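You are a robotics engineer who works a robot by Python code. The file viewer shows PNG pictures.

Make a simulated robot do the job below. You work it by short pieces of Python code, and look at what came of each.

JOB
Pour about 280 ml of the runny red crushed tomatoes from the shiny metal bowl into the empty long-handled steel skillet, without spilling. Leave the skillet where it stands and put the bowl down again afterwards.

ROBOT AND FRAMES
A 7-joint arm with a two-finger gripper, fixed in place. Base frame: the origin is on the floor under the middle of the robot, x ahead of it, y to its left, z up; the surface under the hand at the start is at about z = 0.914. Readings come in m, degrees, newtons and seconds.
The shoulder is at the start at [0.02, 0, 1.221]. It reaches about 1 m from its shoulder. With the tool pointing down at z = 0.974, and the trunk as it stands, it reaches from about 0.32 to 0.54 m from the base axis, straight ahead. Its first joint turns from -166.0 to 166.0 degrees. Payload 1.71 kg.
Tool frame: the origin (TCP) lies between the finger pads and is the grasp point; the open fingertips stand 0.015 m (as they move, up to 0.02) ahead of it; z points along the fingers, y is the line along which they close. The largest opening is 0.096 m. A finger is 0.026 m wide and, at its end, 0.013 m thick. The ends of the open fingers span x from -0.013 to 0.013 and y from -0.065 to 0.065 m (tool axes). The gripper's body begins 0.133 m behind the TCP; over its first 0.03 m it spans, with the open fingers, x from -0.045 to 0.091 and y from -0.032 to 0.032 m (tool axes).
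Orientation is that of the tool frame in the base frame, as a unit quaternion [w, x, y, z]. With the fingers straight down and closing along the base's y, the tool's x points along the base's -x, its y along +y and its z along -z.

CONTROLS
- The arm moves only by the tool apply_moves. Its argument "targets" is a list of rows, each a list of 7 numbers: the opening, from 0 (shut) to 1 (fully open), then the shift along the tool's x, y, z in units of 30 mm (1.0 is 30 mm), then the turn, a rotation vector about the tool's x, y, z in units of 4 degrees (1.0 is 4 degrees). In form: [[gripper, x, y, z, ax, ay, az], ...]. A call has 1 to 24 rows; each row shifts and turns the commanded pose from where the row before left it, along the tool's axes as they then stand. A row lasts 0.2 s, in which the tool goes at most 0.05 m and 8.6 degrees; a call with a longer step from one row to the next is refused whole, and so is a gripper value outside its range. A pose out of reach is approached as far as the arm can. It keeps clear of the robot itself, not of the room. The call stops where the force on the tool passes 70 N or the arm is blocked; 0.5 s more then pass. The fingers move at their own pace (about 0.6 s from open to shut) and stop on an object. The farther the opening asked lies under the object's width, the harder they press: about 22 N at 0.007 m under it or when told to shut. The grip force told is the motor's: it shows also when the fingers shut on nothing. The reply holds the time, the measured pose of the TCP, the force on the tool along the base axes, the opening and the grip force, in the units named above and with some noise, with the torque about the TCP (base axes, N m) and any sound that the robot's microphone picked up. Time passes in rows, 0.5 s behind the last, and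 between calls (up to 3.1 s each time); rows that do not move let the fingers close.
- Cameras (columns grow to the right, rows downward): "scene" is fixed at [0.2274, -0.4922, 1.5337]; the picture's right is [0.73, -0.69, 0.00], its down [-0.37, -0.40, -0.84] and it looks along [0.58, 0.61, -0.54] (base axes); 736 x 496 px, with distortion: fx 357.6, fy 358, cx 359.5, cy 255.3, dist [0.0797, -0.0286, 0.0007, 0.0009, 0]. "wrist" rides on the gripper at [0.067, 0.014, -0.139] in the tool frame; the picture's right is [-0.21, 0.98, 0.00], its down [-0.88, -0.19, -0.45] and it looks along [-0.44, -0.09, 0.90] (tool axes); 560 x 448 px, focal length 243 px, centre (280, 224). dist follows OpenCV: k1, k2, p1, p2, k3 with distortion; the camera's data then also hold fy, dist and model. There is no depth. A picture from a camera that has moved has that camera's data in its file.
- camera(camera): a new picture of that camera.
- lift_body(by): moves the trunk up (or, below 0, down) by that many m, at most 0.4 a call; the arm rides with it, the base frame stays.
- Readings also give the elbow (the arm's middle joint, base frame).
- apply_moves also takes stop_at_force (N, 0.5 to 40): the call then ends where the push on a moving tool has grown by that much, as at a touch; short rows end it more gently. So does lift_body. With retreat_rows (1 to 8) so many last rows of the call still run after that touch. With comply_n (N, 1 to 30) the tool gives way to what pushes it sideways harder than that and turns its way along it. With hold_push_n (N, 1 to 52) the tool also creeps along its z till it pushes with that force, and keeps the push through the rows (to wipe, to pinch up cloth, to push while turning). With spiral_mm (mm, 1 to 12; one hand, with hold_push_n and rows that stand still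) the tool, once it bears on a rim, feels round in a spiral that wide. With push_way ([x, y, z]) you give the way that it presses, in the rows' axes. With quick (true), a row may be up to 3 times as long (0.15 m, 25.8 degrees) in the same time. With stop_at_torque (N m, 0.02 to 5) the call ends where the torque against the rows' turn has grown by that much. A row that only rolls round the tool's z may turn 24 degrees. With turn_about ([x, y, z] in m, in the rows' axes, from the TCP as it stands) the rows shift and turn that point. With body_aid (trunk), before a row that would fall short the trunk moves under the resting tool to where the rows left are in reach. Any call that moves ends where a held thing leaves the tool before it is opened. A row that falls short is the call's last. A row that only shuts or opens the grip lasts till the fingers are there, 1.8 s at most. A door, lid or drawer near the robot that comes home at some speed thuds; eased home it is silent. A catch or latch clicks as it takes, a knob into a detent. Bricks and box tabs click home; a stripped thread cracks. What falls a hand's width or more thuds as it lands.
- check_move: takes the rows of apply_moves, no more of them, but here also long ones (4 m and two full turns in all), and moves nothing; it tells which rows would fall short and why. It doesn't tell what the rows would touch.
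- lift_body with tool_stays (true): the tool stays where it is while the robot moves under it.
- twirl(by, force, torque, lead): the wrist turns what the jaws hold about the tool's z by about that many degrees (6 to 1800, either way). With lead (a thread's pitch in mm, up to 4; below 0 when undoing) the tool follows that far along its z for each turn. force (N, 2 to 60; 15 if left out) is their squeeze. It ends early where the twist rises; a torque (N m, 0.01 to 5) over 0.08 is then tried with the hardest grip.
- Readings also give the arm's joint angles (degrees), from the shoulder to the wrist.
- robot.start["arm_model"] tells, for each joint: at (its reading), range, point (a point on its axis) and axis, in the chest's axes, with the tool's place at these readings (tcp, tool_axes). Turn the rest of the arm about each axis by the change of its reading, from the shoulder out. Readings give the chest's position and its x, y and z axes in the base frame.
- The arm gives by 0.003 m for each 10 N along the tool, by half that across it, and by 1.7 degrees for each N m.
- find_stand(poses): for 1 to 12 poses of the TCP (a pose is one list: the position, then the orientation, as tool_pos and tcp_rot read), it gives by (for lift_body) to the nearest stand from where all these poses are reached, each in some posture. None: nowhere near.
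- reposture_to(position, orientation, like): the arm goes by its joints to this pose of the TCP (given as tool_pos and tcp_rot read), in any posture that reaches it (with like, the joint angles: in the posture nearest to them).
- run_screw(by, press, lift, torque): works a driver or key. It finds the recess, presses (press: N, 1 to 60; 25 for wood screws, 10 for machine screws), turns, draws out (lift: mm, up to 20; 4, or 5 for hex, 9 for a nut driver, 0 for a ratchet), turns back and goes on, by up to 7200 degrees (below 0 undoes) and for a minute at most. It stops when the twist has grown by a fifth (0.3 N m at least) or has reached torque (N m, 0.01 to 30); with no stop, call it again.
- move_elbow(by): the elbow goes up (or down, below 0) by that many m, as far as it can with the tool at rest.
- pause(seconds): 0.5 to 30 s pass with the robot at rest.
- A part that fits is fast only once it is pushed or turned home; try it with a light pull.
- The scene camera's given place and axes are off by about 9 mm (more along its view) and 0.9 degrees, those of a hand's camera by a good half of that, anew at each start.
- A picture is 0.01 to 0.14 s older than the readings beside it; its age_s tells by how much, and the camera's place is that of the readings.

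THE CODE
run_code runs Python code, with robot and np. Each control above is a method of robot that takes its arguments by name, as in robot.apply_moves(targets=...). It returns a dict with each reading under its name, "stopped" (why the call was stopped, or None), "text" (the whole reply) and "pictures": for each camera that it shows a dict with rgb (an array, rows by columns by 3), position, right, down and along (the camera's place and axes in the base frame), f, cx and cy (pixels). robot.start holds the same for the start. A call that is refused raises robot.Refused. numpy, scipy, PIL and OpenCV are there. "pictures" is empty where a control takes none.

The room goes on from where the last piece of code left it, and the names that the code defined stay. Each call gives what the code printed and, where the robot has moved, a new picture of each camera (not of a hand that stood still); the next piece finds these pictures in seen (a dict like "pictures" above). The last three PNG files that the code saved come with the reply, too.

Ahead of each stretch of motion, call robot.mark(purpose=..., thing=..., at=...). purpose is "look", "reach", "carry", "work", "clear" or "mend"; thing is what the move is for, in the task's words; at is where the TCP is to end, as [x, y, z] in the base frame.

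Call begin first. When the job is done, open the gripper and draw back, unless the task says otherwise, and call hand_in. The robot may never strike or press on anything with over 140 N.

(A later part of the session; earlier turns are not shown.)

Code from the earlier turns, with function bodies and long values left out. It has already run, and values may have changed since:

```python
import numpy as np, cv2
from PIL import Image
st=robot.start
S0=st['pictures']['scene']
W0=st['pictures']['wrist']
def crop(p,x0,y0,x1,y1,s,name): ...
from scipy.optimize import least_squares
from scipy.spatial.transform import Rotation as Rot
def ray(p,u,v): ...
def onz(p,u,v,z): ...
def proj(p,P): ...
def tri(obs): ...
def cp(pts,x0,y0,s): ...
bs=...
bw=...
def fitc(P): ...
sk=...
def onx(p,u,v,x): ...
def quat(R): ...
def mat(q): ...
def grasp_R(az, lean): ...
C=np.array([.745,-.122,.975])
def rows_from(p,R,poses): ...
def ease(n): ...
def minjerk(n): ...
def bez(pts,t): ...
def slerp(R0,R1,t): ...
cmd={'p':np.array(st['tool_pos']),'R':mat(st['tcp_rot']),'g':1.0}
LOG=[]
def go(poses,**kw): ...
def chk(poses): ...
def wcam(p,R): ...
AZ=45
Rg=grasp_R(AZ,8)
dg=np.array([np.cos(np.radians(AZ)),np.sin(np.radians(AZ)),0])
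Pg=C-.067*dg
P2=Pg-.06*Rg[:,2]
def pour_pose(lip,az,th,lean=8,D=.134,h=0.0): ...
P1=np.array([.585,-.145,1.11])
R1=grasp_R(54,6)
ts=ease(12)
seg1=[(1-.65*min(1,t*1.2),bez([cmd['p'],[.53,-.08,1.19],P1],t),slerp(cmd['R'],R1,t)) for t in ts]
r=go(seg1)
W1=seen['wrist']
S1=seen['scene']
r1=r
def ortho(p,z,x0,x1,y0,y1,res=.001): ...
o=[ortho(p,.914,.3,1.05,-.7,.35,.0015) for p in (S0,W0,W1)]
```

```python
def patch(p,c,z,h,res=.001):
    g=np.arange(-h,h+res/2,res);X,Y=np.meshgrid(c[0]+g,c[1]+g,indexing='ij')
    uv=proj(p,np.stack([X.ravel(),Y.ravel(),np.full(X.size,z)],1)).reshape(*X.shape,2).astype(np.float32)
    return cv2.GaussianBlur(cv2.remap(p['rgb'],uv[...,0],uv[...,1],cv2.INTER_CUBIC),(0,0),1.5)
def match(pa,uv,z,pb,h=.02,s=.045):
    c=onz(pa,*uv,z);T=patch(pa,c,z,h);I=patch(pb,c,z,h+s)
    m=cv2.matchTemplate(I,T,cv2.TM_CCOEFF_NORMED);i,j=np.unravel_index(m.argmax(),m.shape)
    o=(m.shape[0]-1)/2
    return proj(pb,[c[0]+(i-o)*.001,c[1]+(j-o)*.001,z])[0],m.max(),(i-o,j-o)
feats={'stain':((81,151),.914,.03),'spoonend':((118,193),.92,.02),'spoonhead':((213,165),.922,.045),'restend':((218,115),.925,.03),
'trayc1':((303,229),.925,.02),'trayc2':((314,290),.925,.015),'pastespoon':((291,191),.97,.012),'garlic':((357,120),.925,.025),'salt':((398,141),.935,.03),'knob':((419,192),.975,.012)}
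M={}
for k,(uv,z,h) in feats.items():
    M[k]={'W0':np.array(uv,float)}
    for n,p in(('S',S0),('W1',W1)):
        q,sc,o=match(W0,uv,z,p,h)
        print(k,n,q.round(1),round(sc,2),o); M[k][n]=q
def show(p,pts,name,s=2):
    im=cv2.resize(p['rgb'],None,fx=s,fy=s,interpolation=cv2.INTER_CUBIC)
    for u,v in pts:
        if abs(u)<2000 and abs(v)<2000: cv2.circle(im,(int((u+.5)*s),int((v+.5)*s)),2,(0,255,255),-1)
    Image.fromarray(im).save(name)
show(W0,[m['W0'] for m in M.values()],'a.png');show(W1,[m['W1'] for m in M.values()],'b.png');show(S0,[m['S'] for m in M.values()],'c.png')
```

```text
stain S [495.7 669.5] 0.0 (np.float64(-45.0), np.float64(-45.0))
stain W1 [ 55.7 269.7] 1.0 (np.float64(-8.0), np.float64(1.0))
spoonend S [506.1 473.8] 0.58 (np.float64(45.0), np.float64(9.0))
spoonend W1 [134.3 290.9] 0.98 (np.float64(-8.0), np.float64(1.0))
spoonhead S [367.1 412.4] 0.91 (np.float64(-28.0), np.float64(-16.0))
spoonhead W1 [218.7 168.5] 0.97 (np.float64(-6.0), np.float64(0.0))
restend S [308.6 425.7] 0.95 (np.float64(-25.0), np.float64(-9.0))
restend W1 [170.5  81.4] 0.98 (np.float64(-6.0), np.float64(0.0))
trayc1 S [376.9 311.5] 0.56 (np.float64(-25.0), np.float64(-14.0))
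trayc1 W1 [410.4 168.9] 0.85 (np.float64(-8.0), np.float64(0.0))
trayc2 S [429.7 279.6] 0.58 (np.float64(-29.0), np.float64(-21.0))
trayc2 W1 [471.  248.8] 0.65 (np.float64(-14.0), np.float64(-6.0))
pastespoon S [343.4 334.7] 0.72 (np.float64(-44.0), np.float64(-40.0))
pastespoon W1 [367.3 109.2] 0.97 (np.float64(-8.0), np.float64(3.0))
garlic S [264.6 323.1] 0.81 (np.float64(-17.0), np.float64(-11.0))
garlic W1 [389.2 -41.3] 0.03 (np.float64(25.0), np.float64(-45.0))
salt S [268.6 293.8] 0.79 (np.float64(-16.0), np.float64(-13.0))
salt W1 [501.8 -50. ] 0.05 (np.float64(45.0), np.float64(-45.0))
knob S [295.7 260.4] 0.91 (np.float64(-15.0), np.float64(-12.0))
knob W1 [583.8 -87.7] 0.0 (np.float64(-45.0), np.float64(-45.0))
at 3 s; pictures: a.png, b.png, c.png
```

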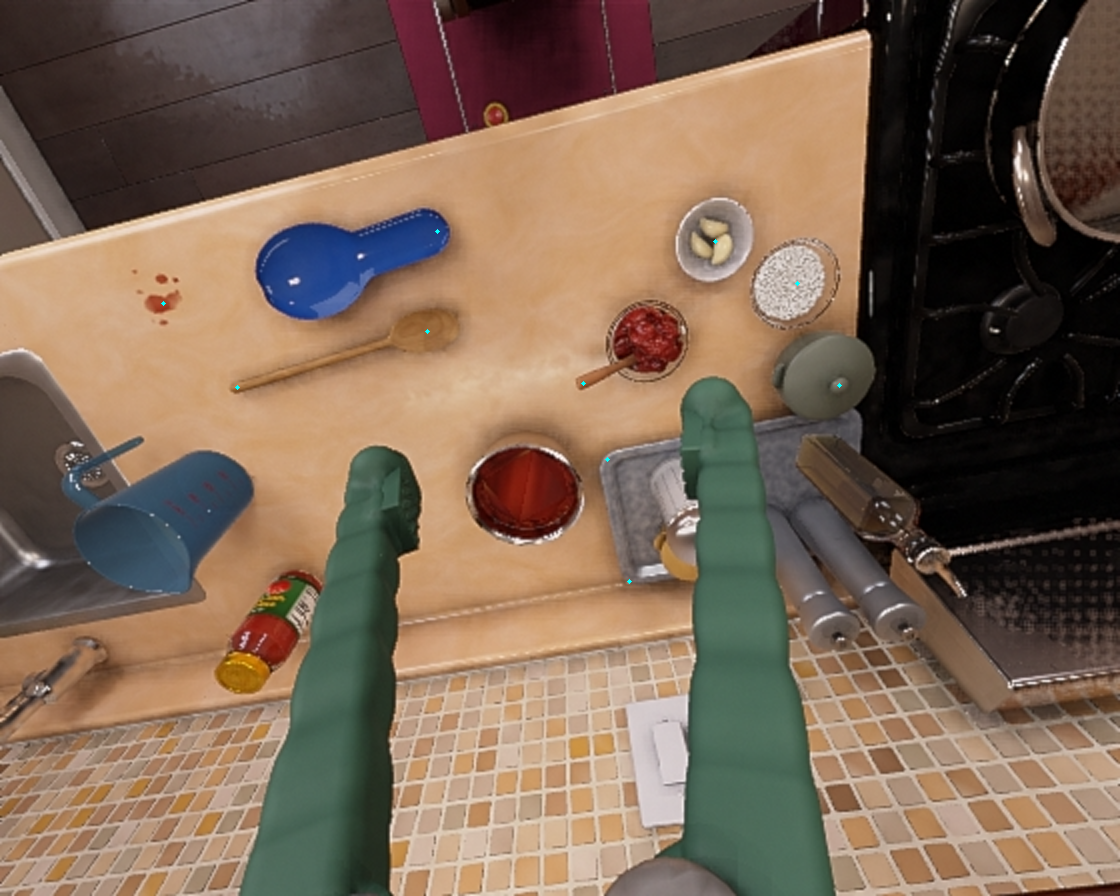

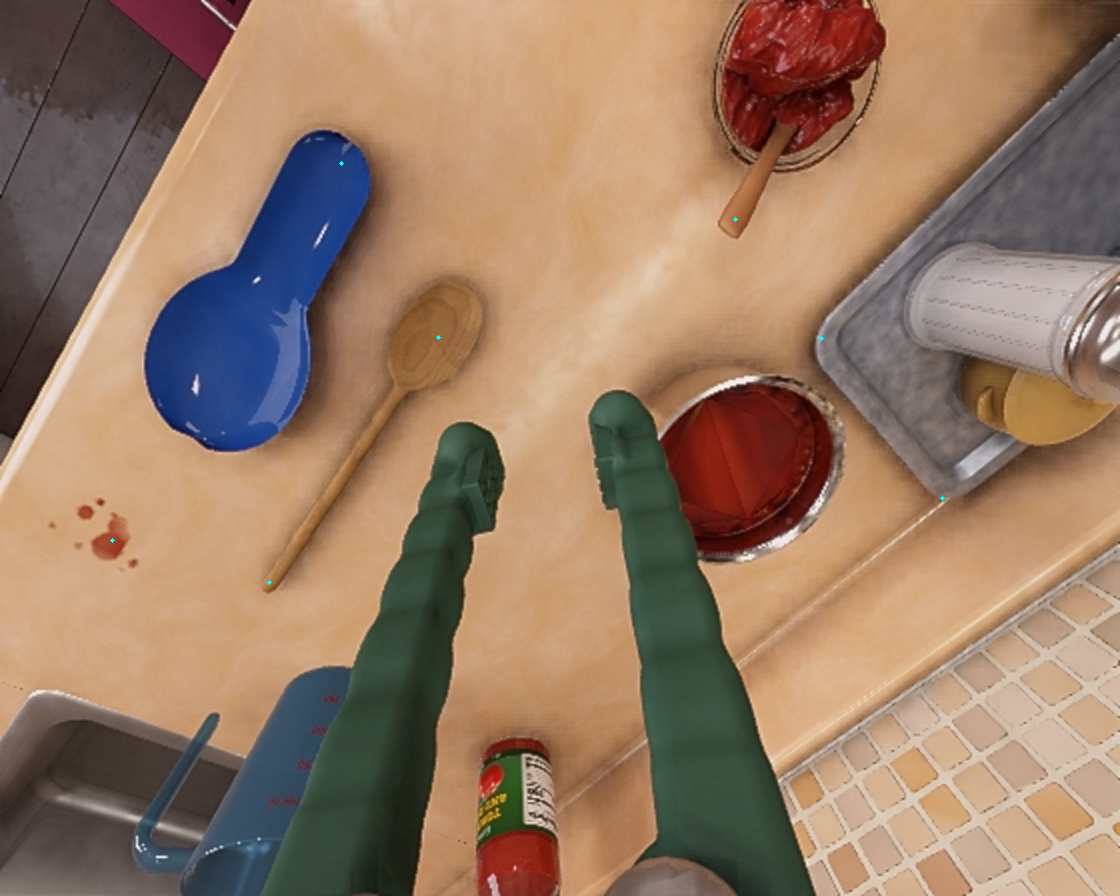

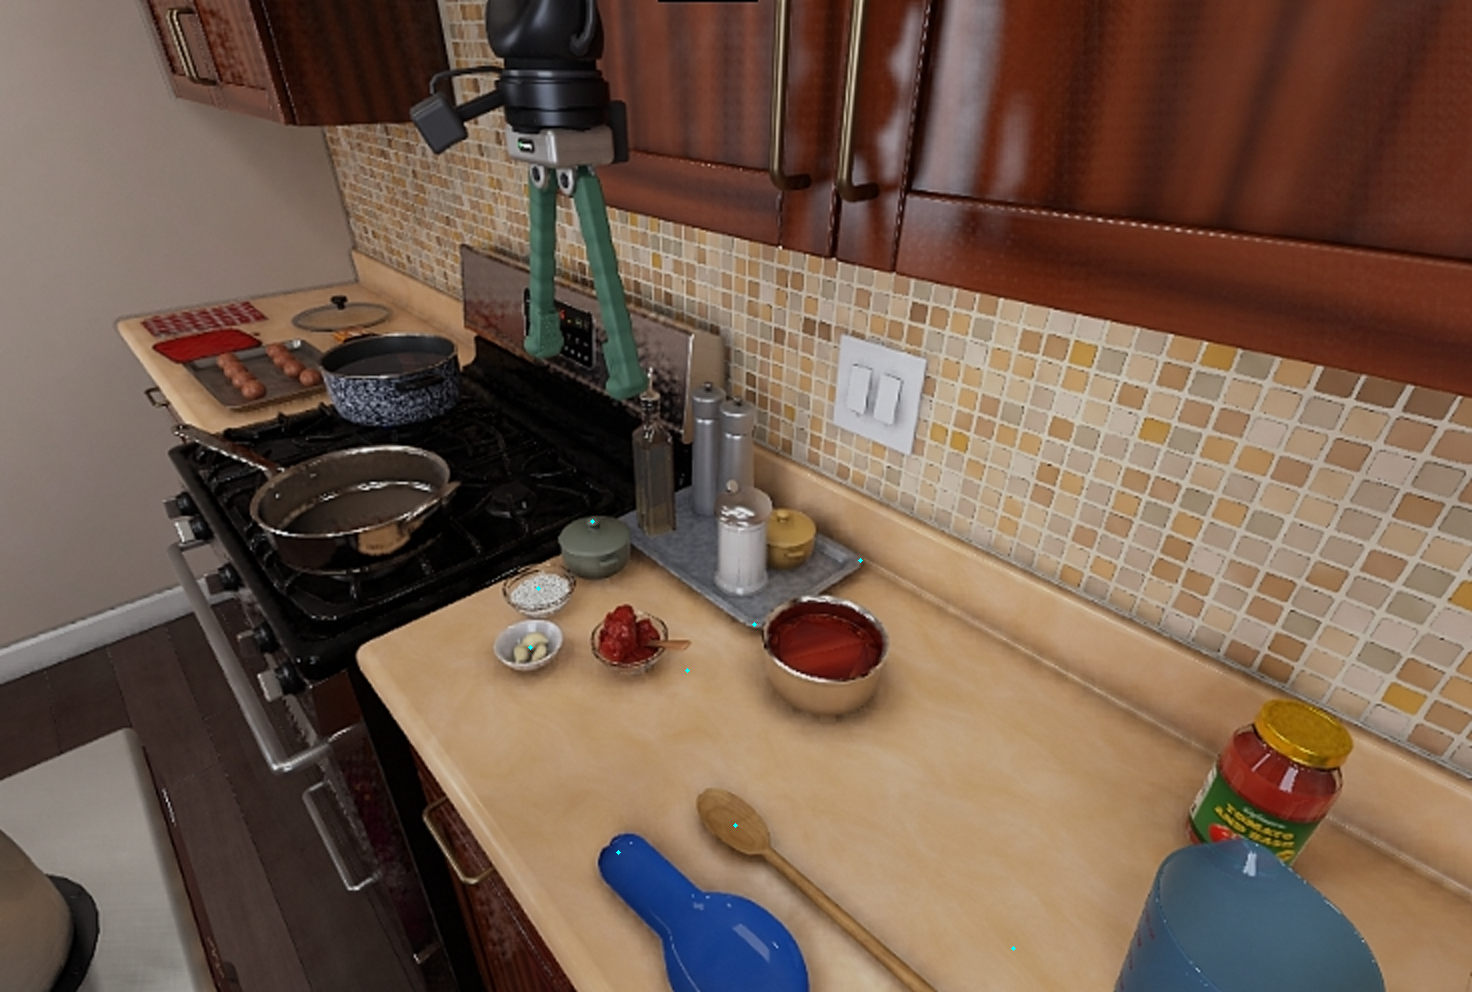

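```python
h2=lambda u,v:np.array([u/2-.25,v/2-.25])
OB={ # name:(obs, zprior, zsig)
'stain':({'W0':M['stain']['W0'],'W1':M['stain']['W1']},.914,.002),
'spoonend':({'W0':M['spoonend']['W0'],'W1':M['spoonend']['W1']},.921,.004),
'spoonhead':({k:M['spoonhead'][k] for k in('W0','W1','S')},.922,.004),
'restend':({k:M['restend'][k] for k in('W0','W1','S')},.925,.006),
'pastespoon':({'W0':h2(579,385),'W1':h2(729,234),'S':h2(688,644)},.97,.05),
'garlic':({k:M['garlic'][k] for k in('W0','S')},.928,.006),
'salt':({k:M['salt'][k] for k in('W0','S')},.935,.015),
'knob':({'W0':cp([(558,170)],280,150,4)[0],'S':cp([(267,403)],230,160,4)[0]},.975,.05),
'mill1':({'W0':cp([(695,663)],280,150,4)[0],'S':cp([(496,131)],230,160,4)[0]},1.1,.1),
'mill2':({'W0':cp([(560,681)],280,150,4)[0],'S':cp([(556,160)],230,160,4)[0]},1.1,.1),
'oil':({'W0':cp([(806,590)],280,150,4)[0],'S':cp([(381,98)],230,160,4)[0]},1.1,.1),
'sw1':({'W0':h2(627,703),'S':h2(909,454)},1.1,.2),'sw2':({'W0':h2(643,826),'S':h2(926,360)},1.1,.2),
't1':({'W0':h2(602,742),'S':h2(939,436)},1.1,.2),'t2':({'W0':h2(578,746),'S':h2(959,441)},1.1,.2),
'jar':({'W0':h2(241,676),'S':h2(1306,727)},1.05,.1),
}
bw1=cp([(155,415),(250,312),(370,230),(500,186),(620,178),(740,215),(850,305),(905,440),(893,580),(820,725),(700,845),(560,912),(430,936),(320,922)],310,165,8)
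lv1=cp([(740,305),(775,420),(770,525),(730,610),(660,700),(560,770),(440,816),(340,826)],310,165,8)
lv0=cp([(290,515),(350,545),(430,557),(500,545),(570,500)],210,195,8)
lvs=cp([(265,330),(330,303),(400,297),(470,308),(540,345)],360,270,8)
def adj(p,x,wrist):
    q=dict(p);B=np.stack([p['right'],p['down'],p['along']],1)
    B2=B@Rot.from_rotvec(x[3:6]).as_matrix();q['position']=p['position']+B@x[:3]
    q['right'],q['down'],q['along']=B2.T;return q
names=list(OB);cams0={'S':S0,'W0':W0,'W1':W1}
X0=np.array([tri([(cams0[k],*uv) for k,uv in OB[n][0].items()])[0] for n in names])
def circ_res(p,pts,c,z,r):
    P=np.array([onz(p,u,v,z) for u,v in pts]);d=np.linalg.norm(P-p['position'],axis=1)
    return (np.linalg.norm(P[:,:2]-c,axis=1)-r)/d*p['f']
def res(x):
    cs={'S':adj(S0,x[:6],0),'W0':adj(W0,x[6:12],1),'W1':adj(W1,x[6:12],1)}
    b=x[12:18];X=x[18:].reshape(-1,3);o=[x[:3]/.006,x[3:6]/.011,x[6:9]/.0035,x[9:12]/.006]
    for n,P in zip(names,X):
        for k,uv in OB[n][0].items(): o.append((proj(cs[k],P)[0]-uv)/.6)
        o.append([(P[2]-OB[n][1])/OB[n][2]])
    for k,pts in(('S',bs),('W0',bw),('W1',bw1)): o.append(circ_res(cs[k],pts,b[:2],b[2],b[3])/.6)
    for k,pts in(('S',lvs),('W0',lv0),('W1',lv1)): o.append(circ_res(cs[k],pts,b[:2],b[4],b[5])/.6)
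    return np.concatenate(o)
sol=least_squares(res,np.r_[np.zeros(12),.745,-.122,.975,.072,.955,.064,X0.ravel()],loss='soft_l1',x_scale=.01)
x=sol.x;cov=np.linalg.inv(sol.jac.T@sol.jac);sd=np.sqrt(np.diag(cov))
print('scene',x[:3].round(4),np.degrees(x[3:6]).round(2),'wrist',x[6:9].round(4),np.degrees(x[9:12]).round(2))
print('bowl',x[12:18].round(4),sd[12:18].round(4),'rms',np.sqrt(np.mean(sol.fun**2)))
for n,P in zip(names,x[18:].reshape(-1,3)):print(n,P.round(3))
XS,XW=x[:6].copy(),x[6:12].copy()
Sa=adj(S0,XS,0);W0a=adj(W0,XW,1);W1a=adj(W1,XW,1)
skw=cp([(742,0),(680,110),(625,215),(597,330),(593,440),(605,550),(650,640),(730,700),(830,727)],420,0,6)
rs=least_squares(lambda q:np.r_[circ_res(Sa,sk,q[:2],q[2],q[3]),circ_res(W0a,skw,q[:2],q[2],q[3])],[.47,.52,1,.13]);print('skillet',rs.x.round(4),rs.fun.round(1))
print('tips',proj(Sa,[[.5192,-.0254+.056,1.330],[.5192,-.0254-.056,1.330]]),proj(Sa,np.array(r1['tool_pos'])+mat(r1['tcp_rot'])@np.array([0,-.023,.02])))
for xx in [.66,.7]: print(xx,[np.round(onx(Sa,*uv,xx),3) for uv in [(302,103),(420,130),(735,197)]])
```

```text
scene [ 0.0056 -0.0114  0.0097] [ 0.41 -0.38 -0.21] wrist [ 0.0025 -0.0007 -0.0025] [0.45 0.08 0.79]
bowl [ 0.7489 -0.1167  0.9762  0.0726  0.9524  0.064 ] [0.0028 0.003  0.0033 0.0005 0.0038 0.0013] rms 0.6186655496922477
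stain [ 0.443 -0.466  0.914]
spoonend [ 0.551 -0.429  0.921]
spoonhead [ 0.539 -0.186  0.914]
restend [ 0.44  -0.137  0.923]
pastespoon [ 0.622 -0.025  0.98 ]
garlic [0.515 0.147 0.928]
salt [0.575 0.227 0.939]
knob [0.683 0.251 0.985]
mill1 [0.906 0.255 1.124]
mill2 [0.903 0.188 1.123]
oil [0.806 0.258 1.176]
sw1 [ 0.989 -0.045  1.094]
sw2 [ 0.99  -0.046  1.223]
t1 [ 0.994 -0.079  1.133]
t2 [ 0.992 -0.107  1.136]
jar [ 0.87  -0.504  1.066]
skillet [0.4672 0.5176 1.0126 0.1273] [-0.8  0.   1.3  0.8  0.4 -0.7 -0.6  0.7  1.3  1.1 -0.1 -0.6 -0.8 -0.3
 -0.3  0.7  0.3 -0.4 -0.1 -0.1 -0.6 -0.9]
tips [[269.01666518 175.9931075 ]
 [309.99858809 196.24306824]] [[371.74143496 330.07483019]]
0.66 [array([0.66 , 0.124, 1.412]), array([ 0.66 , -0.161,  1.413]), array([ 0.66 , -0.486,  1.413])]
0.7 [array([0.7  , 0.182, 1.4  ]), array([ 0.7  , -0.129,  1.401]), array([ 0.7  , -0.486,  1.401])]
at 3 s; pictures: none, as the robot has not moved
```

```python
C=np.array([.7489,-.1167,.9762]);SK=np.array([.4672,.5176,1.0126])
LEAN=13;Rg=grasp_R(AZ,LEAN);Pg=C-.068*dg+[0,0,-.002];P2=Pg-.048*Rg[:,2]
robot.mark(purpose="reach",thing="shiny metal bowl",at=[float(v) for v in Pg])
seg=[(.35,bez([cmd['p'],P2-.04*Rg[:,2]+[-.01,0,0],P2],t),slerp(cmd['R'],Rg,t)) for t in ease(8)]
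r2=go(seg)
b=robot.pause(seconds=3);print(b['text'])
```

```text
time: 5.4
tool_pos: [0.6911, -0.1742, 1.0223]
tcp_rot: [0.043, 0.38, 0.918, 0.102]
force: [0.0, -0.3, -0.2]
torque: [0.05, 0.0, 0.03]
width: 0.0333
grip_force: 0.0
joint angles: [17.5, 52.4, -3.4, 71.0, 18.4, 51.5, 14.6]
elbow: [0.3425, -0.1049, 1.4373]
joints allow a turn about the tool's z of: [170.0, -220.0]
trunk travel left (down, up): [-0.3, 0.086]
chest position: [0.0204, -0.0003, 1.2213]
chest axes: [[0.9999, -0.0001, -0.017], [0.0001, 1.0, 0.0001], [0.017, -0.0001, 0.9999]]
err mm [-2.1 -1.8  1.3] deg(tool) [ 0.29 -0.08 -0.04]
time: 8.4
tool_pos: [0.6903, -0.1732, 1.0228]
tcp_rot: [0.044, 0.38, 0.918, 0.102]
force: [0.4, 0.1, -0.2]
mean force: [0.09, 0.01, -0.05]
torque: [0.02, -0.02, 0.0]
width: 0.0333
grip_force: 0.2
joint angles: [17.5, 52.3, -3.3, 71.1, 18.4, 51.4, 14.6]
elbow: [0.3425, -0.1049, 1.4373]
trunk travel left (down, up): [-0.3, 0.086]
chest position: [0.0201, -0.0001, 1.2213]
chest axes: [[0.9999, -0.0001, -0.0167], [0.0001, 1.0, 0.0], [0.0167, 0.0, 0.9999]]
at 8 s; pictures: scene, wrist
```

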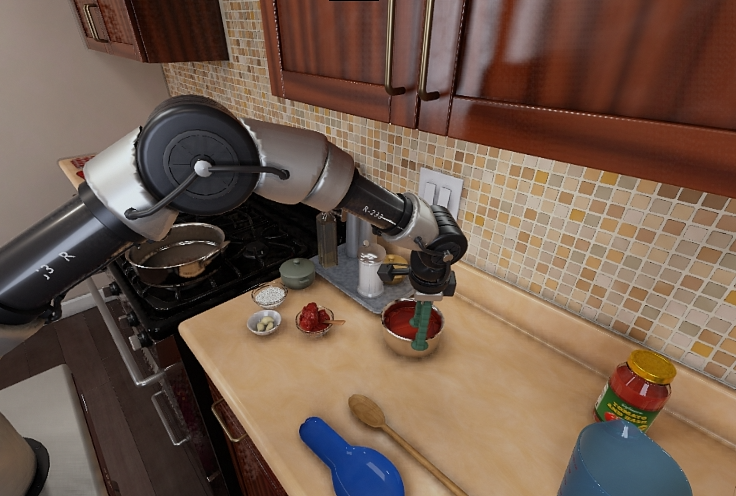

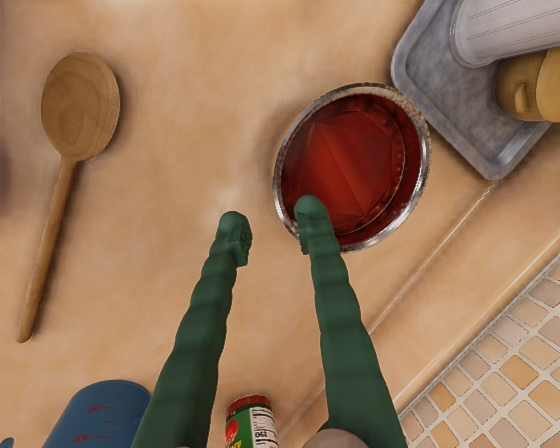

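```python
W2=seen['wrist'];S2=seen['scene'];F0=b
crop(W2,260,70,440,270,6,'a.png')
crop(W2,200,180,350,300,8,'b.png')
print({k:v for k,v in W2.items() if k!='rgb'})
q=robot.camera(camera='wrist');print(q['text'])
```

```text
{'position': array([ 0.6299, -0.1368,  1.1601]), 'right': array([0.8205, 0.5296, 0.2154]), 'down': array([ 0.4219, -0.815 ,  0.3972]), 'along': array([ 0.3859, -0.235 , -0.8921]), 'f': 243.1, 'cx': 280.0, 'cy': 224.0, 'age_s': 0.02}
taken
at 8 s; pictures: a.png, b.png
```

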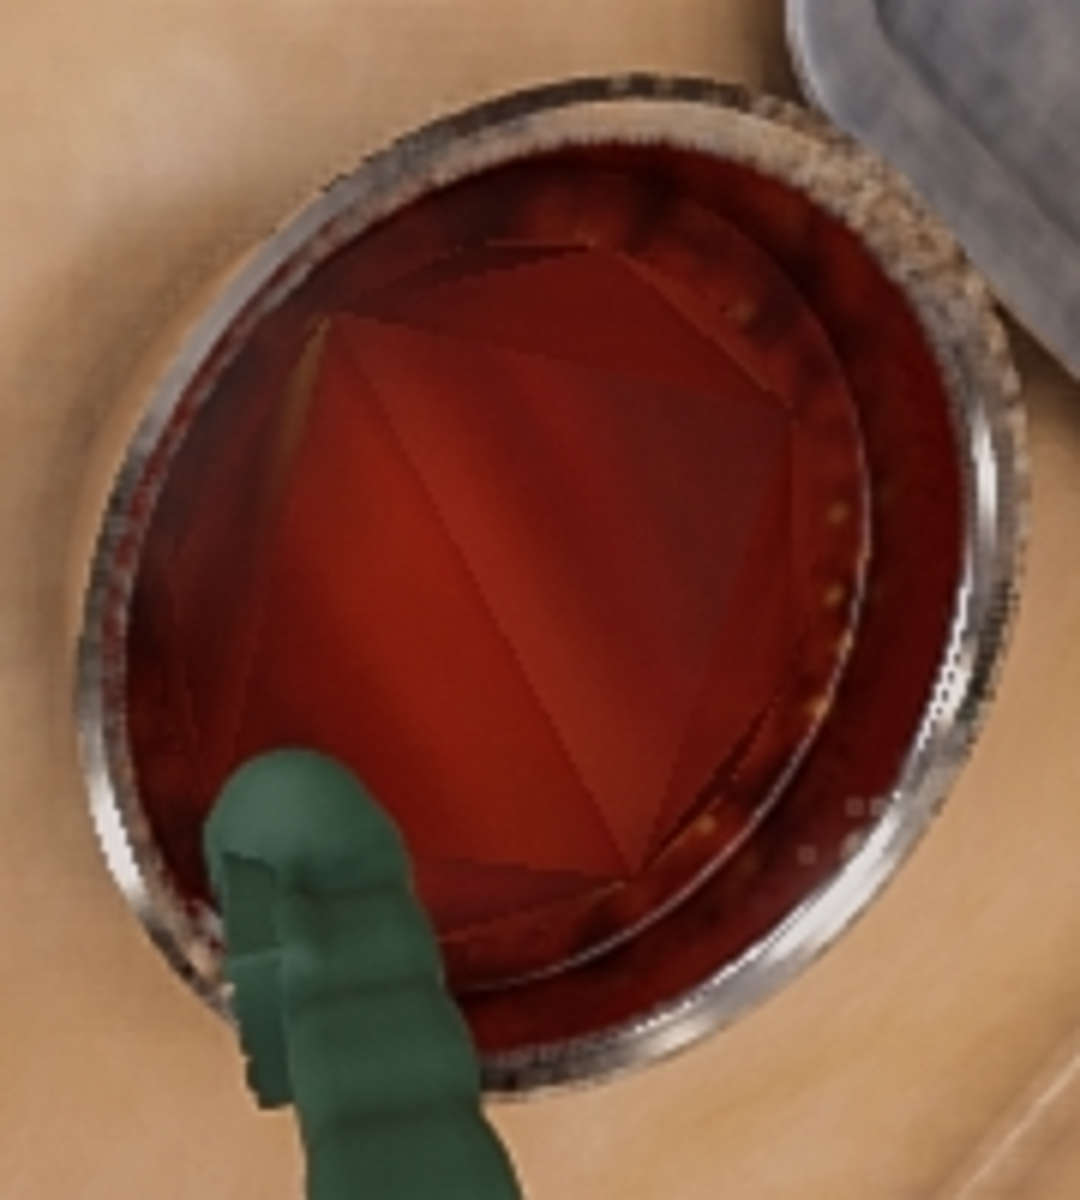

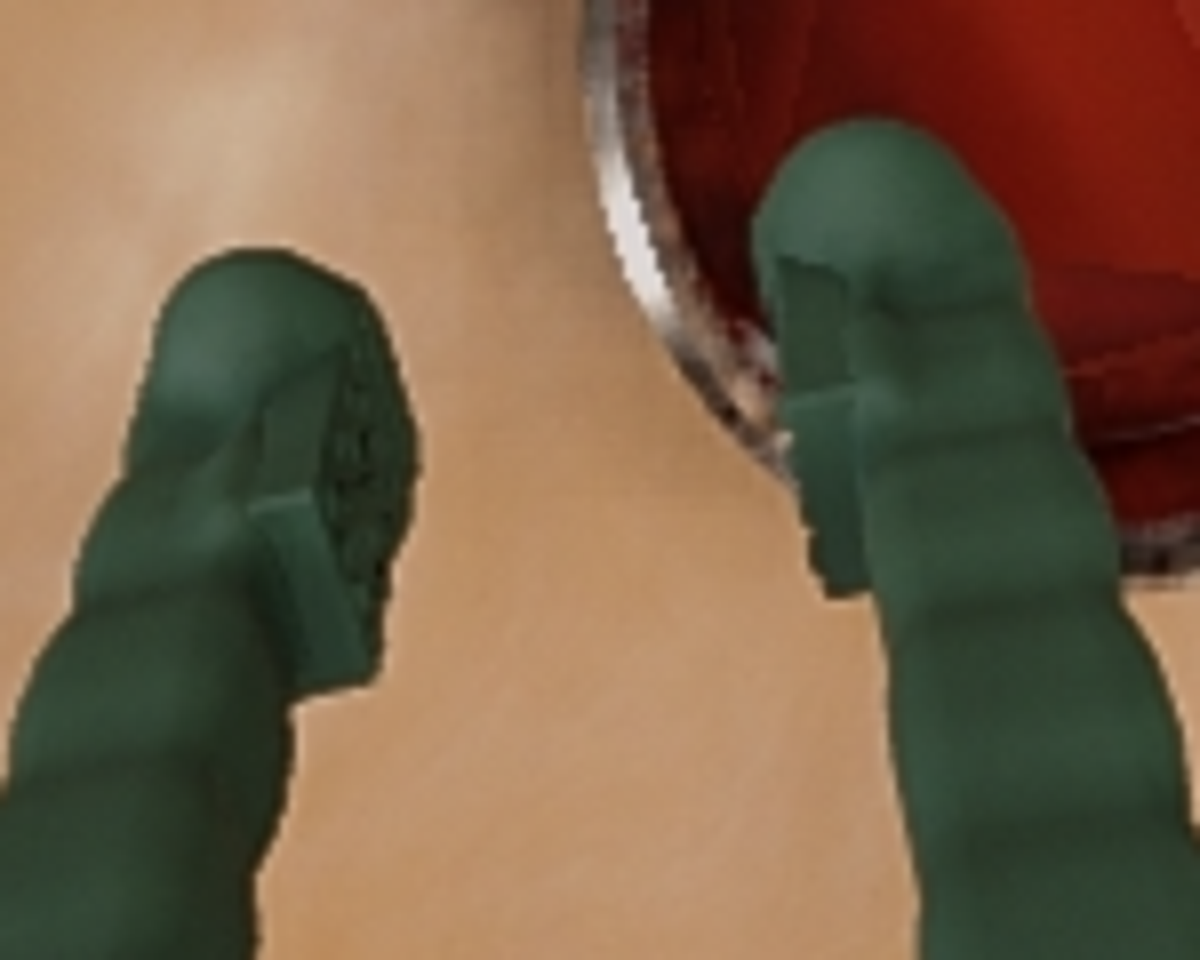

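```python
bw2=cp([(77,690),(90,550),(140,420),(220,295),(330,185),(450,110),(560,76),(660,71),(770,95),(880,160),(970,265),(1020,390),(1029,500),(1010,650),(950,810),(860,935),(740,1035),(610,1090),(510,1102),(200,990),(125,895),(88,800)],260,70,6)
lv2=cp([(720,215),(800,300),(852,410),(872,520),(857,620),(820,715),(760,820),(680,905),(590,960),(480,992)],260,70,6)
for k,z,h in(('spoonhead',.922,.045),('spoonend',.92,.02)):
    q,sc,o=match(W1,M[k]['W1'],z,W2,h);print(k,q,sc,o);OB[k][0]['W2']=q
for i,(a1,a2) in enumerate([((340,282),(328,315)),((510,762),(632,877)),((565,250),(590,247)),((715,398),(790,405))]):
    OB['v%d'%i]=({'W1':cp([a1],310,165,8)[0],'W2':cp([a2],260,70,6)[0]},.952,.05)
OB['v1'][0]['S']=cp([(590,403)],360,270,8)[0];OB['v1'][0]['W0']=cp([(400,528)],210,195,8)[0];OB['v0'][0]['W0']=cp([(448,238)],210,195,8)[0]
names=list(OB);cams0={'S':S0,'W0':W0,'W1':W1,'W2':W2}
X0=np.array([tri([(cams0[k],*uv) for k,uv in OB[n][0].items()])[0] for n in names])
def res(x):
    e=x[18:36].reshape(3,6)
    cs={'S':adj(S0,x[:6],0),**{k:adj(cams0[k],x[6:12]+e[i],1) for i,k in enumerate(['W0','W1','W2'])}}
    b=x[12:18];X=x[36:].reshape(-1,3);o=[x[:3]/.006,x[3:6]/.011,x[6:9]/.0035,x[9:12]/.006,e[:,:3].ravel()/.0006,e[:,3:].ravel()/.001]
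    for n,P in zip(names,X):
        for k,uv in OB[n][0].items(): o.append((proj(cs[k],P)[0]-uv)/.6)
        o.append([(P[2]-OB[n][1])/OB[n][2]])
    for k,pts in(('S',bs),('W0',bw),('W1',bw1),('W2',bw2)): o.append(circ_res(cs[k],pts,b[:2],b[2],b[3])/.6)
    for k,pts in(('S',lvs),('W0',lv0),('W1',lv1),('W2',lv2)): o.append(circ_res(cs[k],pts,b[:2],b[4],b[5])/.6)
    return np.concatenate(o)
sol=least_squares(res,np.r_[x[:18],np.zeros(18),X0.ravel()],loss='soft_l1',x_scale=.01)
x=sol.x;cov=np.linalg.inv(sol.jac.T@sol.jac);sd=np.sqrt(np.diag(cov))
print('scene',x[:3].round(4),np.degrees(x[3:6]).round(2),'wrist',x[6:9].round(4),np.degrees(x[9:12]).round(2))
print('bowl',x[12:18].round(4),sd[12:18].round(4),'rms',np.sqrt(np.mean(sol.fun**2)))
for n,P in zip(names,x[36:].reshape(-1,3)):print(n,P.round(4))
XS,XW=x[:6].copy(),x[6:12].copy();BW=x[12:18].copy()
Sa=adj(S0,XS,0);W0a=adj(W0,XW,1);W1a=adj(W1,XW,1);W2a=adj(W2,XW,1)
rs=least_squares(lambda q:np.r_[circ_res(Sa,sk,q[:2],q[2],q[3]),circ_res(W0a,skw,q[:2],q[2],q[3])],[.47,.52,1,.13]);print('skillet',rs.x.round(4))
# pad corners in the tool frame, as check of the wrist camera
Rt=mat(b['tcp_rot']);pt=np.array(b['tool_pos'])
for nm,cam in(('nom',W2),('adj',W2a)):
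  for uv,y in zip(cp([(310,488),(372,685),(782,402),(828,595),(338,345),(777,258)],200,180,8),[-1,-1,1,1,-1,1]):
    o_=Rt.T@(cam['position']-pt);d_=Rt.T@ray(cam,*uv)
    print(nm,[ (o_+d_*(z-o_[2])/d_[2]).round(4) for z in(-.018,-.012,.012)])
```

```text
spoonhead [ 88.63914821 109.26489711] 0.9371802 (np.float64(3.0), np.float64(2.0))
spoonend [ 26.93050162 330.58666378] 0.8733681 (np.float64(3.0), np.float64(10.0))
scene [ 0.0059 -0.0141  0.0093] [ 0.3  -0.51 -0.35] wrist [ 0.0029  0.0003 -0.0046] [0.55 0.01 0.48]
bowl [ 0.7473 -0.1166  0.979   0.0725  0.9543  0.0644] [0.0027 0.0025 0.0031 0.0005 0.0033 0.0009] rms 0.7532986080848828
stain [ 0.4432 -0.4697  0.9142]
spoonend [ 0.5533 -0.44    0.9103]
spoonhead [ 0.5384 -0.1853  0.9166]
restend [ 0.4394 -0.1379  0.9255]
pastespoon [ 0.6207 -0.0251  0.9822]
garlic [0.5127 0.1467 0.9302]
salt [0.5721 0.2264 0.9412]
knob [0.6803 0.2508 0.9862]
mill1 [0.9023 0.255  1.1249]
mill2 [0.9001 0.1883 1.1247]
oil [0.803  0.2585 1.1774]
sw1 [ 0.9869 -0.0432  1.0962]
sw2 [ 0.9886 -0.0442  1.2247]
t1 [ 0.9922 -0.0777  1.1345]
t2 [ 0.9904 -0.1054  1.1373]
jar [ 0.8698 -0.5027  1.0695]
v0 [ 0.6954 -0.0961  0.9583]
v1 [ 0.7975 -0.1388  0.954 ]
v2 [ 0.7257 -0.0663  0.9521]
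v3 [ 0.7661 -0.0664  0.9569]
skillet [0.464  0.5158 1.014  0.1268]
nom [array([ 0.0042, -0.0241, -0.018 ]), array([ 0.001, -0.026, -0.012]), array([-0.0118, -0.0336,  0.012 ])]
nom [array([-0.0133, -0.0244, -0.018 ]), array([-0.0174, -0.0263, -0.012 ]), array([-0.0337, -0.0339,  0.012 ])]
nom [array([ 0.0041,  0.01  , -0.018 ]), array([ 0.0009,  0.0098, -0.012 ]), array([-0.0119,  0.0091,  0.012 ])]
nom [array([-0.0124,  0.0105, -0.018 ]), array([-0.0164,  0.0104, -0.012 ]), array([-0.0325,  0.0097,  0.012 ])]
nom [array([ 0.0147, -0.019 , -0.018 ]), array([ 0.012 , -0.0207, -0.012 ]), array([ 0.0014, -0.0273,  0.012 ])]
nom [array([ 0.0149,  0.0116, -0.018 ]), array([ 0.0122,  0.0115, -0.012 ]), array([0.0016, 0.0111, 0.012 ])]
adj [array([ 0.0048, -0.0218, -0.018 ]), array([ 0.0017, -0.0237, -0.012 ]), array([-0.0107, -0.0312,  0.012 ])]
adj [array([-0.013 , -0.0222, -0.018 ]), array([-0.017 , -0.0241, -0.012 ]), array([-0.0329, -0.0316,  0.012 ])]
adj [array([ 0.0044,  0.0133, -0.018 ]), array([ 0.0012,  0.0131, -0.012 ]), array([-0.0113,  0.0124,  0.012 ])]
adj [array([-0.0125,  0.0137, -0.018 ]), array([-0.0165,  0.0135, -0.012 ]), array([-0.0323,  0.0129,  0.012 ])]
adj [array([ 0.0156, -0.0165, -0.018 ]), array([ 0.013 , -0.0182, -0.012 ]), array([ 0.0026, -0.0247,  0.012 ])]
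adj [array([ 0.0155,  0.015 , -0.018 ]), array([ 0.0129,  0.0149, -0.012 ]), array([0.0025, 0.0145, 0.012 ])]
at 8 s; pictures: none, as the robot has not moved
```

```python
OB['spoonend'][0].pop('W2')
padA=cp([(310,488),(372,685),(782,402),(828,595)],200,180,8)
padB=cp([(195,333),(238,415),(765,217),(772,315)],150,170,4)
sg=np.array([[1,-1],[-1,-1],[1,1],[-1,1]])
def toolcam(xw):
    R0=mat(st['tcp_rot']);c=adj(W0,xw,1);c['position']=R0.T@(c['position']-np.array(st['tool_pos']))
    for k in('right','down','along'): c[k]=R0.T@c[k]
    return c
print(toolcam(np.zeros(6))['position'], Rt.T@(W2['position']-pt))
def res2(y):
    x=y[5:];a,yA,zA,yB,zB=y[:5];c=toolcam(x[6:12])
    o=[res(x),(proj(c,np.c_[sg*[a,yA],[zA]*4])-padA).ravel()/.6,(proj(c,np.c_[sg*[a,yB],[zB]*4])-padB).ravel()/1.0,[(yA-.0155)/.002,(yB-.044)/.004]]
    return np.concatenate(o)
sol=least_squares(res2,np.r_[.008,.016,-.022,.044,-.025,x],loss='soft_l1',x_scale=.01)
x=sol.x[5:];cov=np.linalg.inv(sol.jac.T@sol.jac);sd=np.sqrt(np.diag(cov))[5:]
print(sol.x[:5].round(4),sol.fun[-18:].round(1))
print('scene',x[:3].round(4),np.degrees(x[3:6]).round(2),'wrist',x[6:9].round(4),np.degrees(x[9:12]).round(2))
print('bowl',x[12:18].round(4),sd[12:18].round(4),'rms',np.sqrt(np.mean(sol.fun**2)))
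for n,P in zip(names,x[36:].reshape(-1,3)):print(n,P.round(4))
XS,XW=x[:6].copy(),x[6:12].copy();BW=x[12:18].copy()
Sa=adj(S0,XS,0);W0a=adj(W0,XW,1);W1a=adj(W1,XW,1);W2a=adj(W2,XW,1);TC=toolcam(XW)
rs=least_squares(lambda q:np.r_[circ_res(Sa,sk,q[:2],q[2],q[3]),circ_res(W0a,skw,q[:2],q[2],q[3])],[.47,.52,1,.13]);print('skillet',rs.x.round(4))
# silhouette check
ang=np.linspace(0,2*np.pi,120)
def ring(c,z,r): return np.c_[c[0]+r*np.cos(ang),c[1]+r*np.sin(ang),np.full(120,z)]
def over(p,cam,curves,x0,y0,x1,y1,s,name):
    im=cv2.resize(p['rgb'][y0:y1,x0:x1],None,fx=s,fy=s,interpolation=cv2.INTER_CUBIC)
    for cu in curves:
        for u,v in proj(cam,cu):
            if abs(u)<3000 and abs(v)<3000: cv2.circle(im,(int((u-x0+.5)*s),int((v-y0+.5)*s)),1,(0,255,255),-1)
    Image.fromarray(im).save(name)
rings=[ring(BW,BW[2],BW[3]),ring(BW,BW[4],BW[5]),ring(BW,.93,.06),ring(BW,.916,.047)]
over(S0,Sa,rings,360,270,470,380,8,'a.png');over(W1,W1a,rings,310,165,440,295,8,'b.png');over(W2,W2a,rings,260,70,440,270,6,'c.png')
```

```text
[ 0.0661      0.01377777 -0.13887272] [ 0.06800082  0.0138242  -0.13787382]
[ 0.0077  0.0161 -0.0283  0.0378 -0.0306] [-0.   1.3  0.3 -1.   0.5 -0.2 -0.4  0.2  0.3 -1.7 -0.6  0.5 -0.7 -0.3
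  0.7  0.6  0.3 -1.5]
scene [ 0.0054 -0.0144  0.011 ] [ 0.3  -0.39 -0.35] wrist [ 0.0056 -0.0007 -0.0027] [ 0.36 -0.06  0.61]
bowl [ 0.7503 -0.1156  0.9771  0.0727  0.9525  0.0644] [0.0016 0.002  0.0029 0.0004 0.0032 0.0009] rms 0.7003188178889416
stain [ 0.4451 -0.4669  0.9143]
spoonend [ 0.5538 -0.4299  0.9212]
spoonhead [ 0.5409 -0.1839  0.9142]
restend [ 0.4418 -0.1363  0.9232]
pastespoon [ 0.6235 -0.0237  0.9802]
garlic [0.5156 0.1483 0.9285]
salt [0.5753 0.228  0.9393]
knob [0.6835 0.2524 0.9844]
mill1 [0.9063 0.2569 1.1231]
mill2 [0.9039 0.19   1.123 ]
oil [0.8064 0.2605 1.1756]
sw1 [ 0.9905 -0.0424  1.0949]
sw2 [ 0.9921 -0.0433  1.2237]
t1 [ 0.9957 -0.077   1.1334]
t2 [ 0.9938 -0.1048  1.1362]
jar [ 0.8719 -0.5027  1.0685]
v0 [ 0.6983 -0.0949  0.9564]
v1 [ 0.8005 -0.138   0.9522]
v2 [ 0.7288 -0.0652  0.9503]
v3 [ 0.7691 -0.0655  0.9552]
skillet [0.4672 0.5177 1.0122 0.1268]
at 8 s; pictures: a.png, b.png, c.png
```

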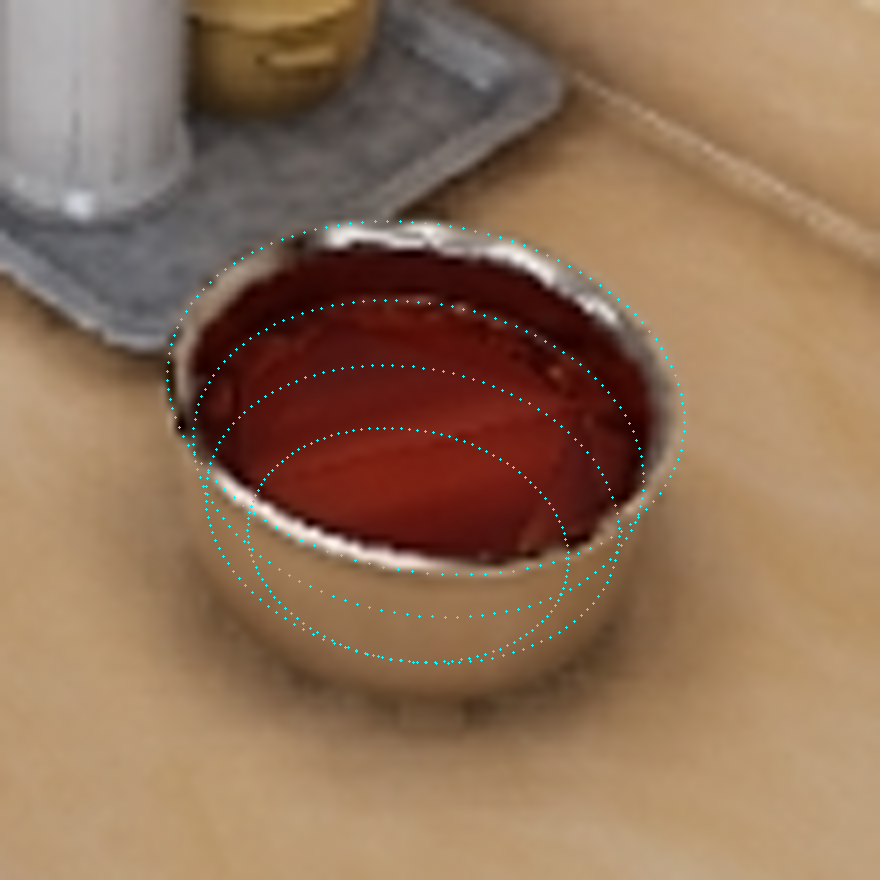

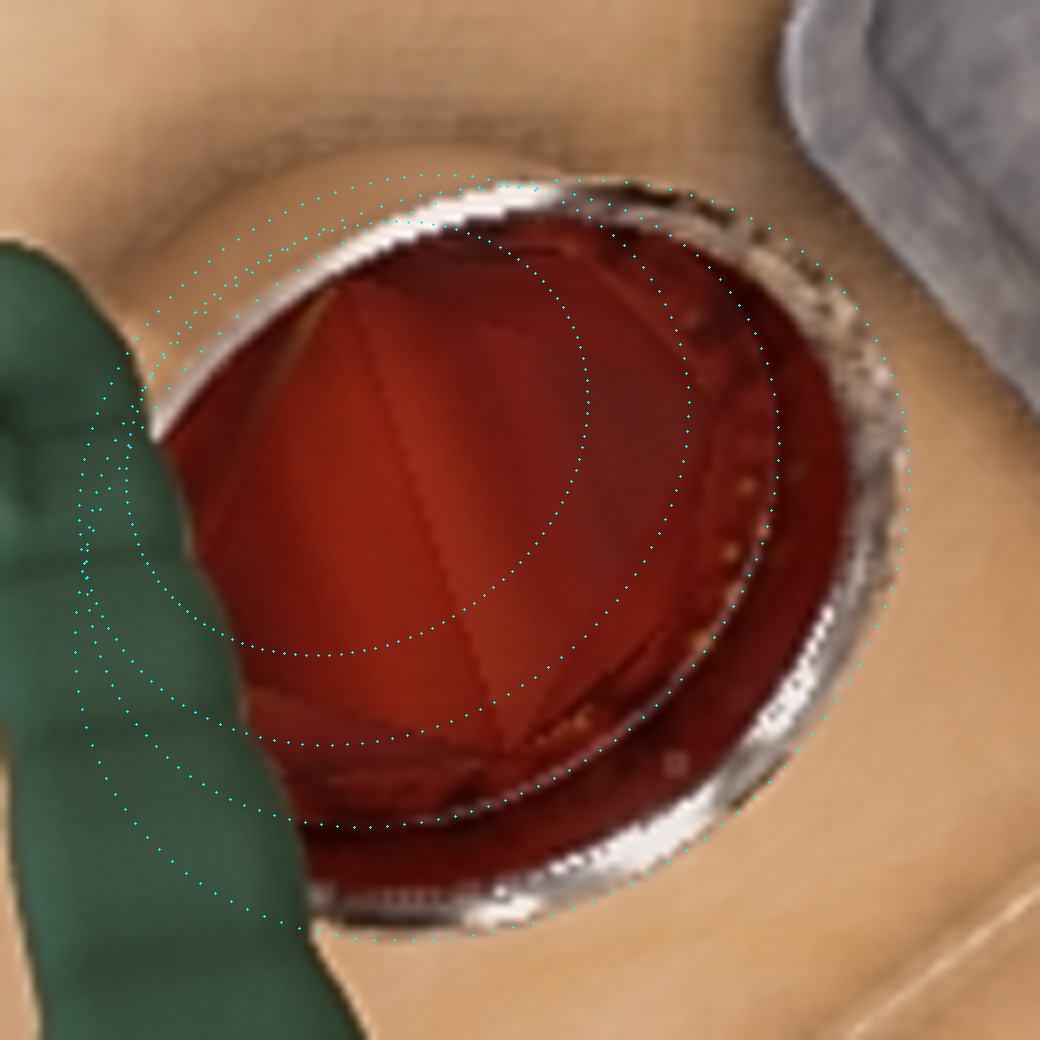

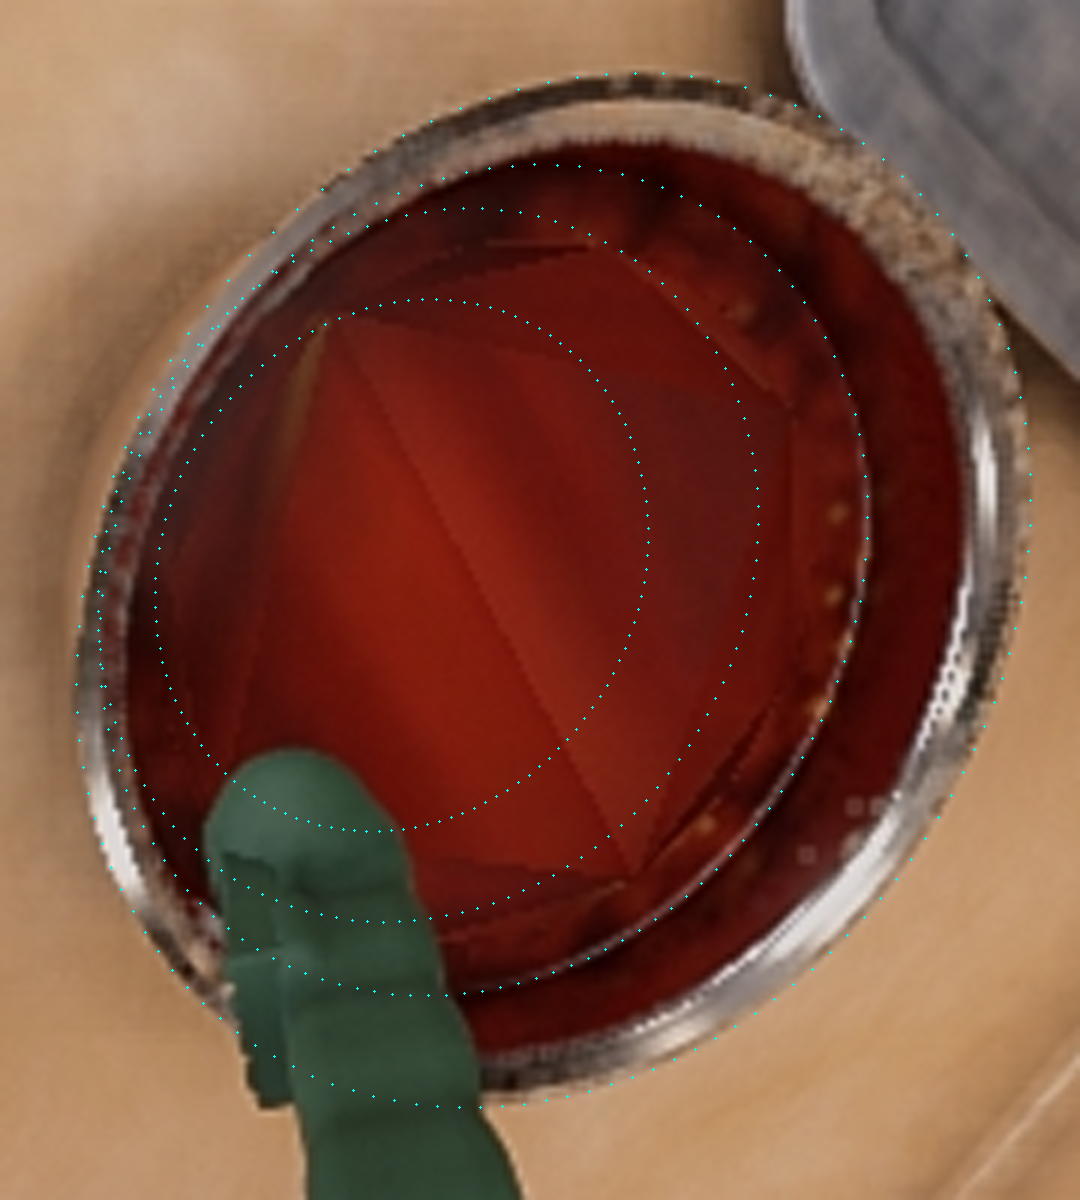

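```python
C=np.array([.7503,-.1156,.9771]);SK=np.array([.4672,.5177,1.0122])
LEAN=14;Rg=grasp_R(AZ,LEAN)
Pg=np.r_[(C-.070*dg)[:2],.973]
off=np.array([-.0025,-.0013,.0015])
Pgc=Pg-off
robot.mark(purpose="reach",thing="shiny metal bowl",at=[float(v) for v in Pg])
seg=[(.35-.10*t,bez([cmd['p'],Pgc-.02*Rg[:,2],Pgc],t),slerp(cmd['R'],Rg,t)) for t in ease(6)]
seg+=[(.17,Pgc,Rg),(.08,Pgc,Rg),(0,Pgc,Rg),(0,Pgc,Rg),(0,Pgc,Rg)]
r3=go(seg);print(Pg)
```

```text
time: 11.4
tool_pos: [0.7016, -0.1649, 0.9724]
tcp_rot: [0.043, 0.381, 0.917, 0.106]
force: [-1.1, 1.1, -0.5]
mean force: [-0.34, 0.19, 0.05]
torque: [-0.21, 0.25, 0.03]
width: 0.0047
grip_force: 20.7
joint angles: [17.1, 57.6, -2.5, 69.2, 19.1, 48.0, 14.4]
elbow: [0.3647, -0.1082, 1.4033]
joints allow a turn about the tool's z of: [170.0, -220.0]
trunk travel left (down, up): [-0.3, 0.086]
chest position: [0.0202, 0.0, 1.2213]
chest axes: [[0.9999, -0.0001, -0.0168], [0.0001, 1.0, -0.0001], [0.0168, 0.0001, 0.9999]]
err mm [-1.7 -1.1  0.9] deg(tool) [0.86 0.08 0.13]
[ 0.70080253 -0.16509747  0.973     ]
at 11 s; pictures: scene, wrist
```

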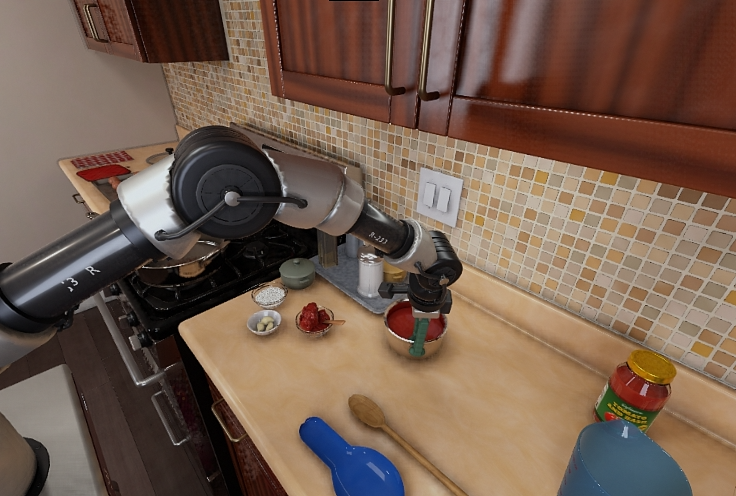

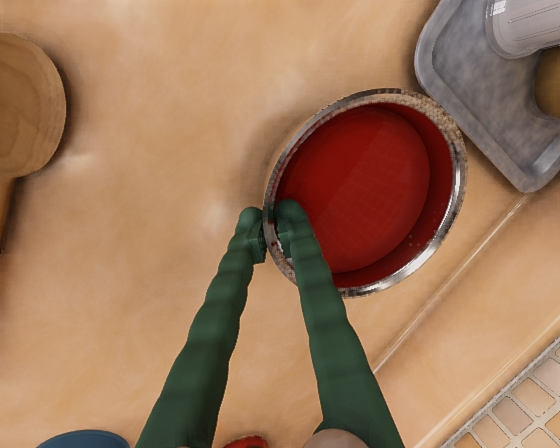

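```python
W3=seen['wrist'];S3=seen['scene']
crop(W3,240,75,480,310,5,'a.png')
over(S3,Sa,rings[:1],360,270,470,380,8,'b.png')
```

```text
at 11 s; pictures: a.png, b.png
```

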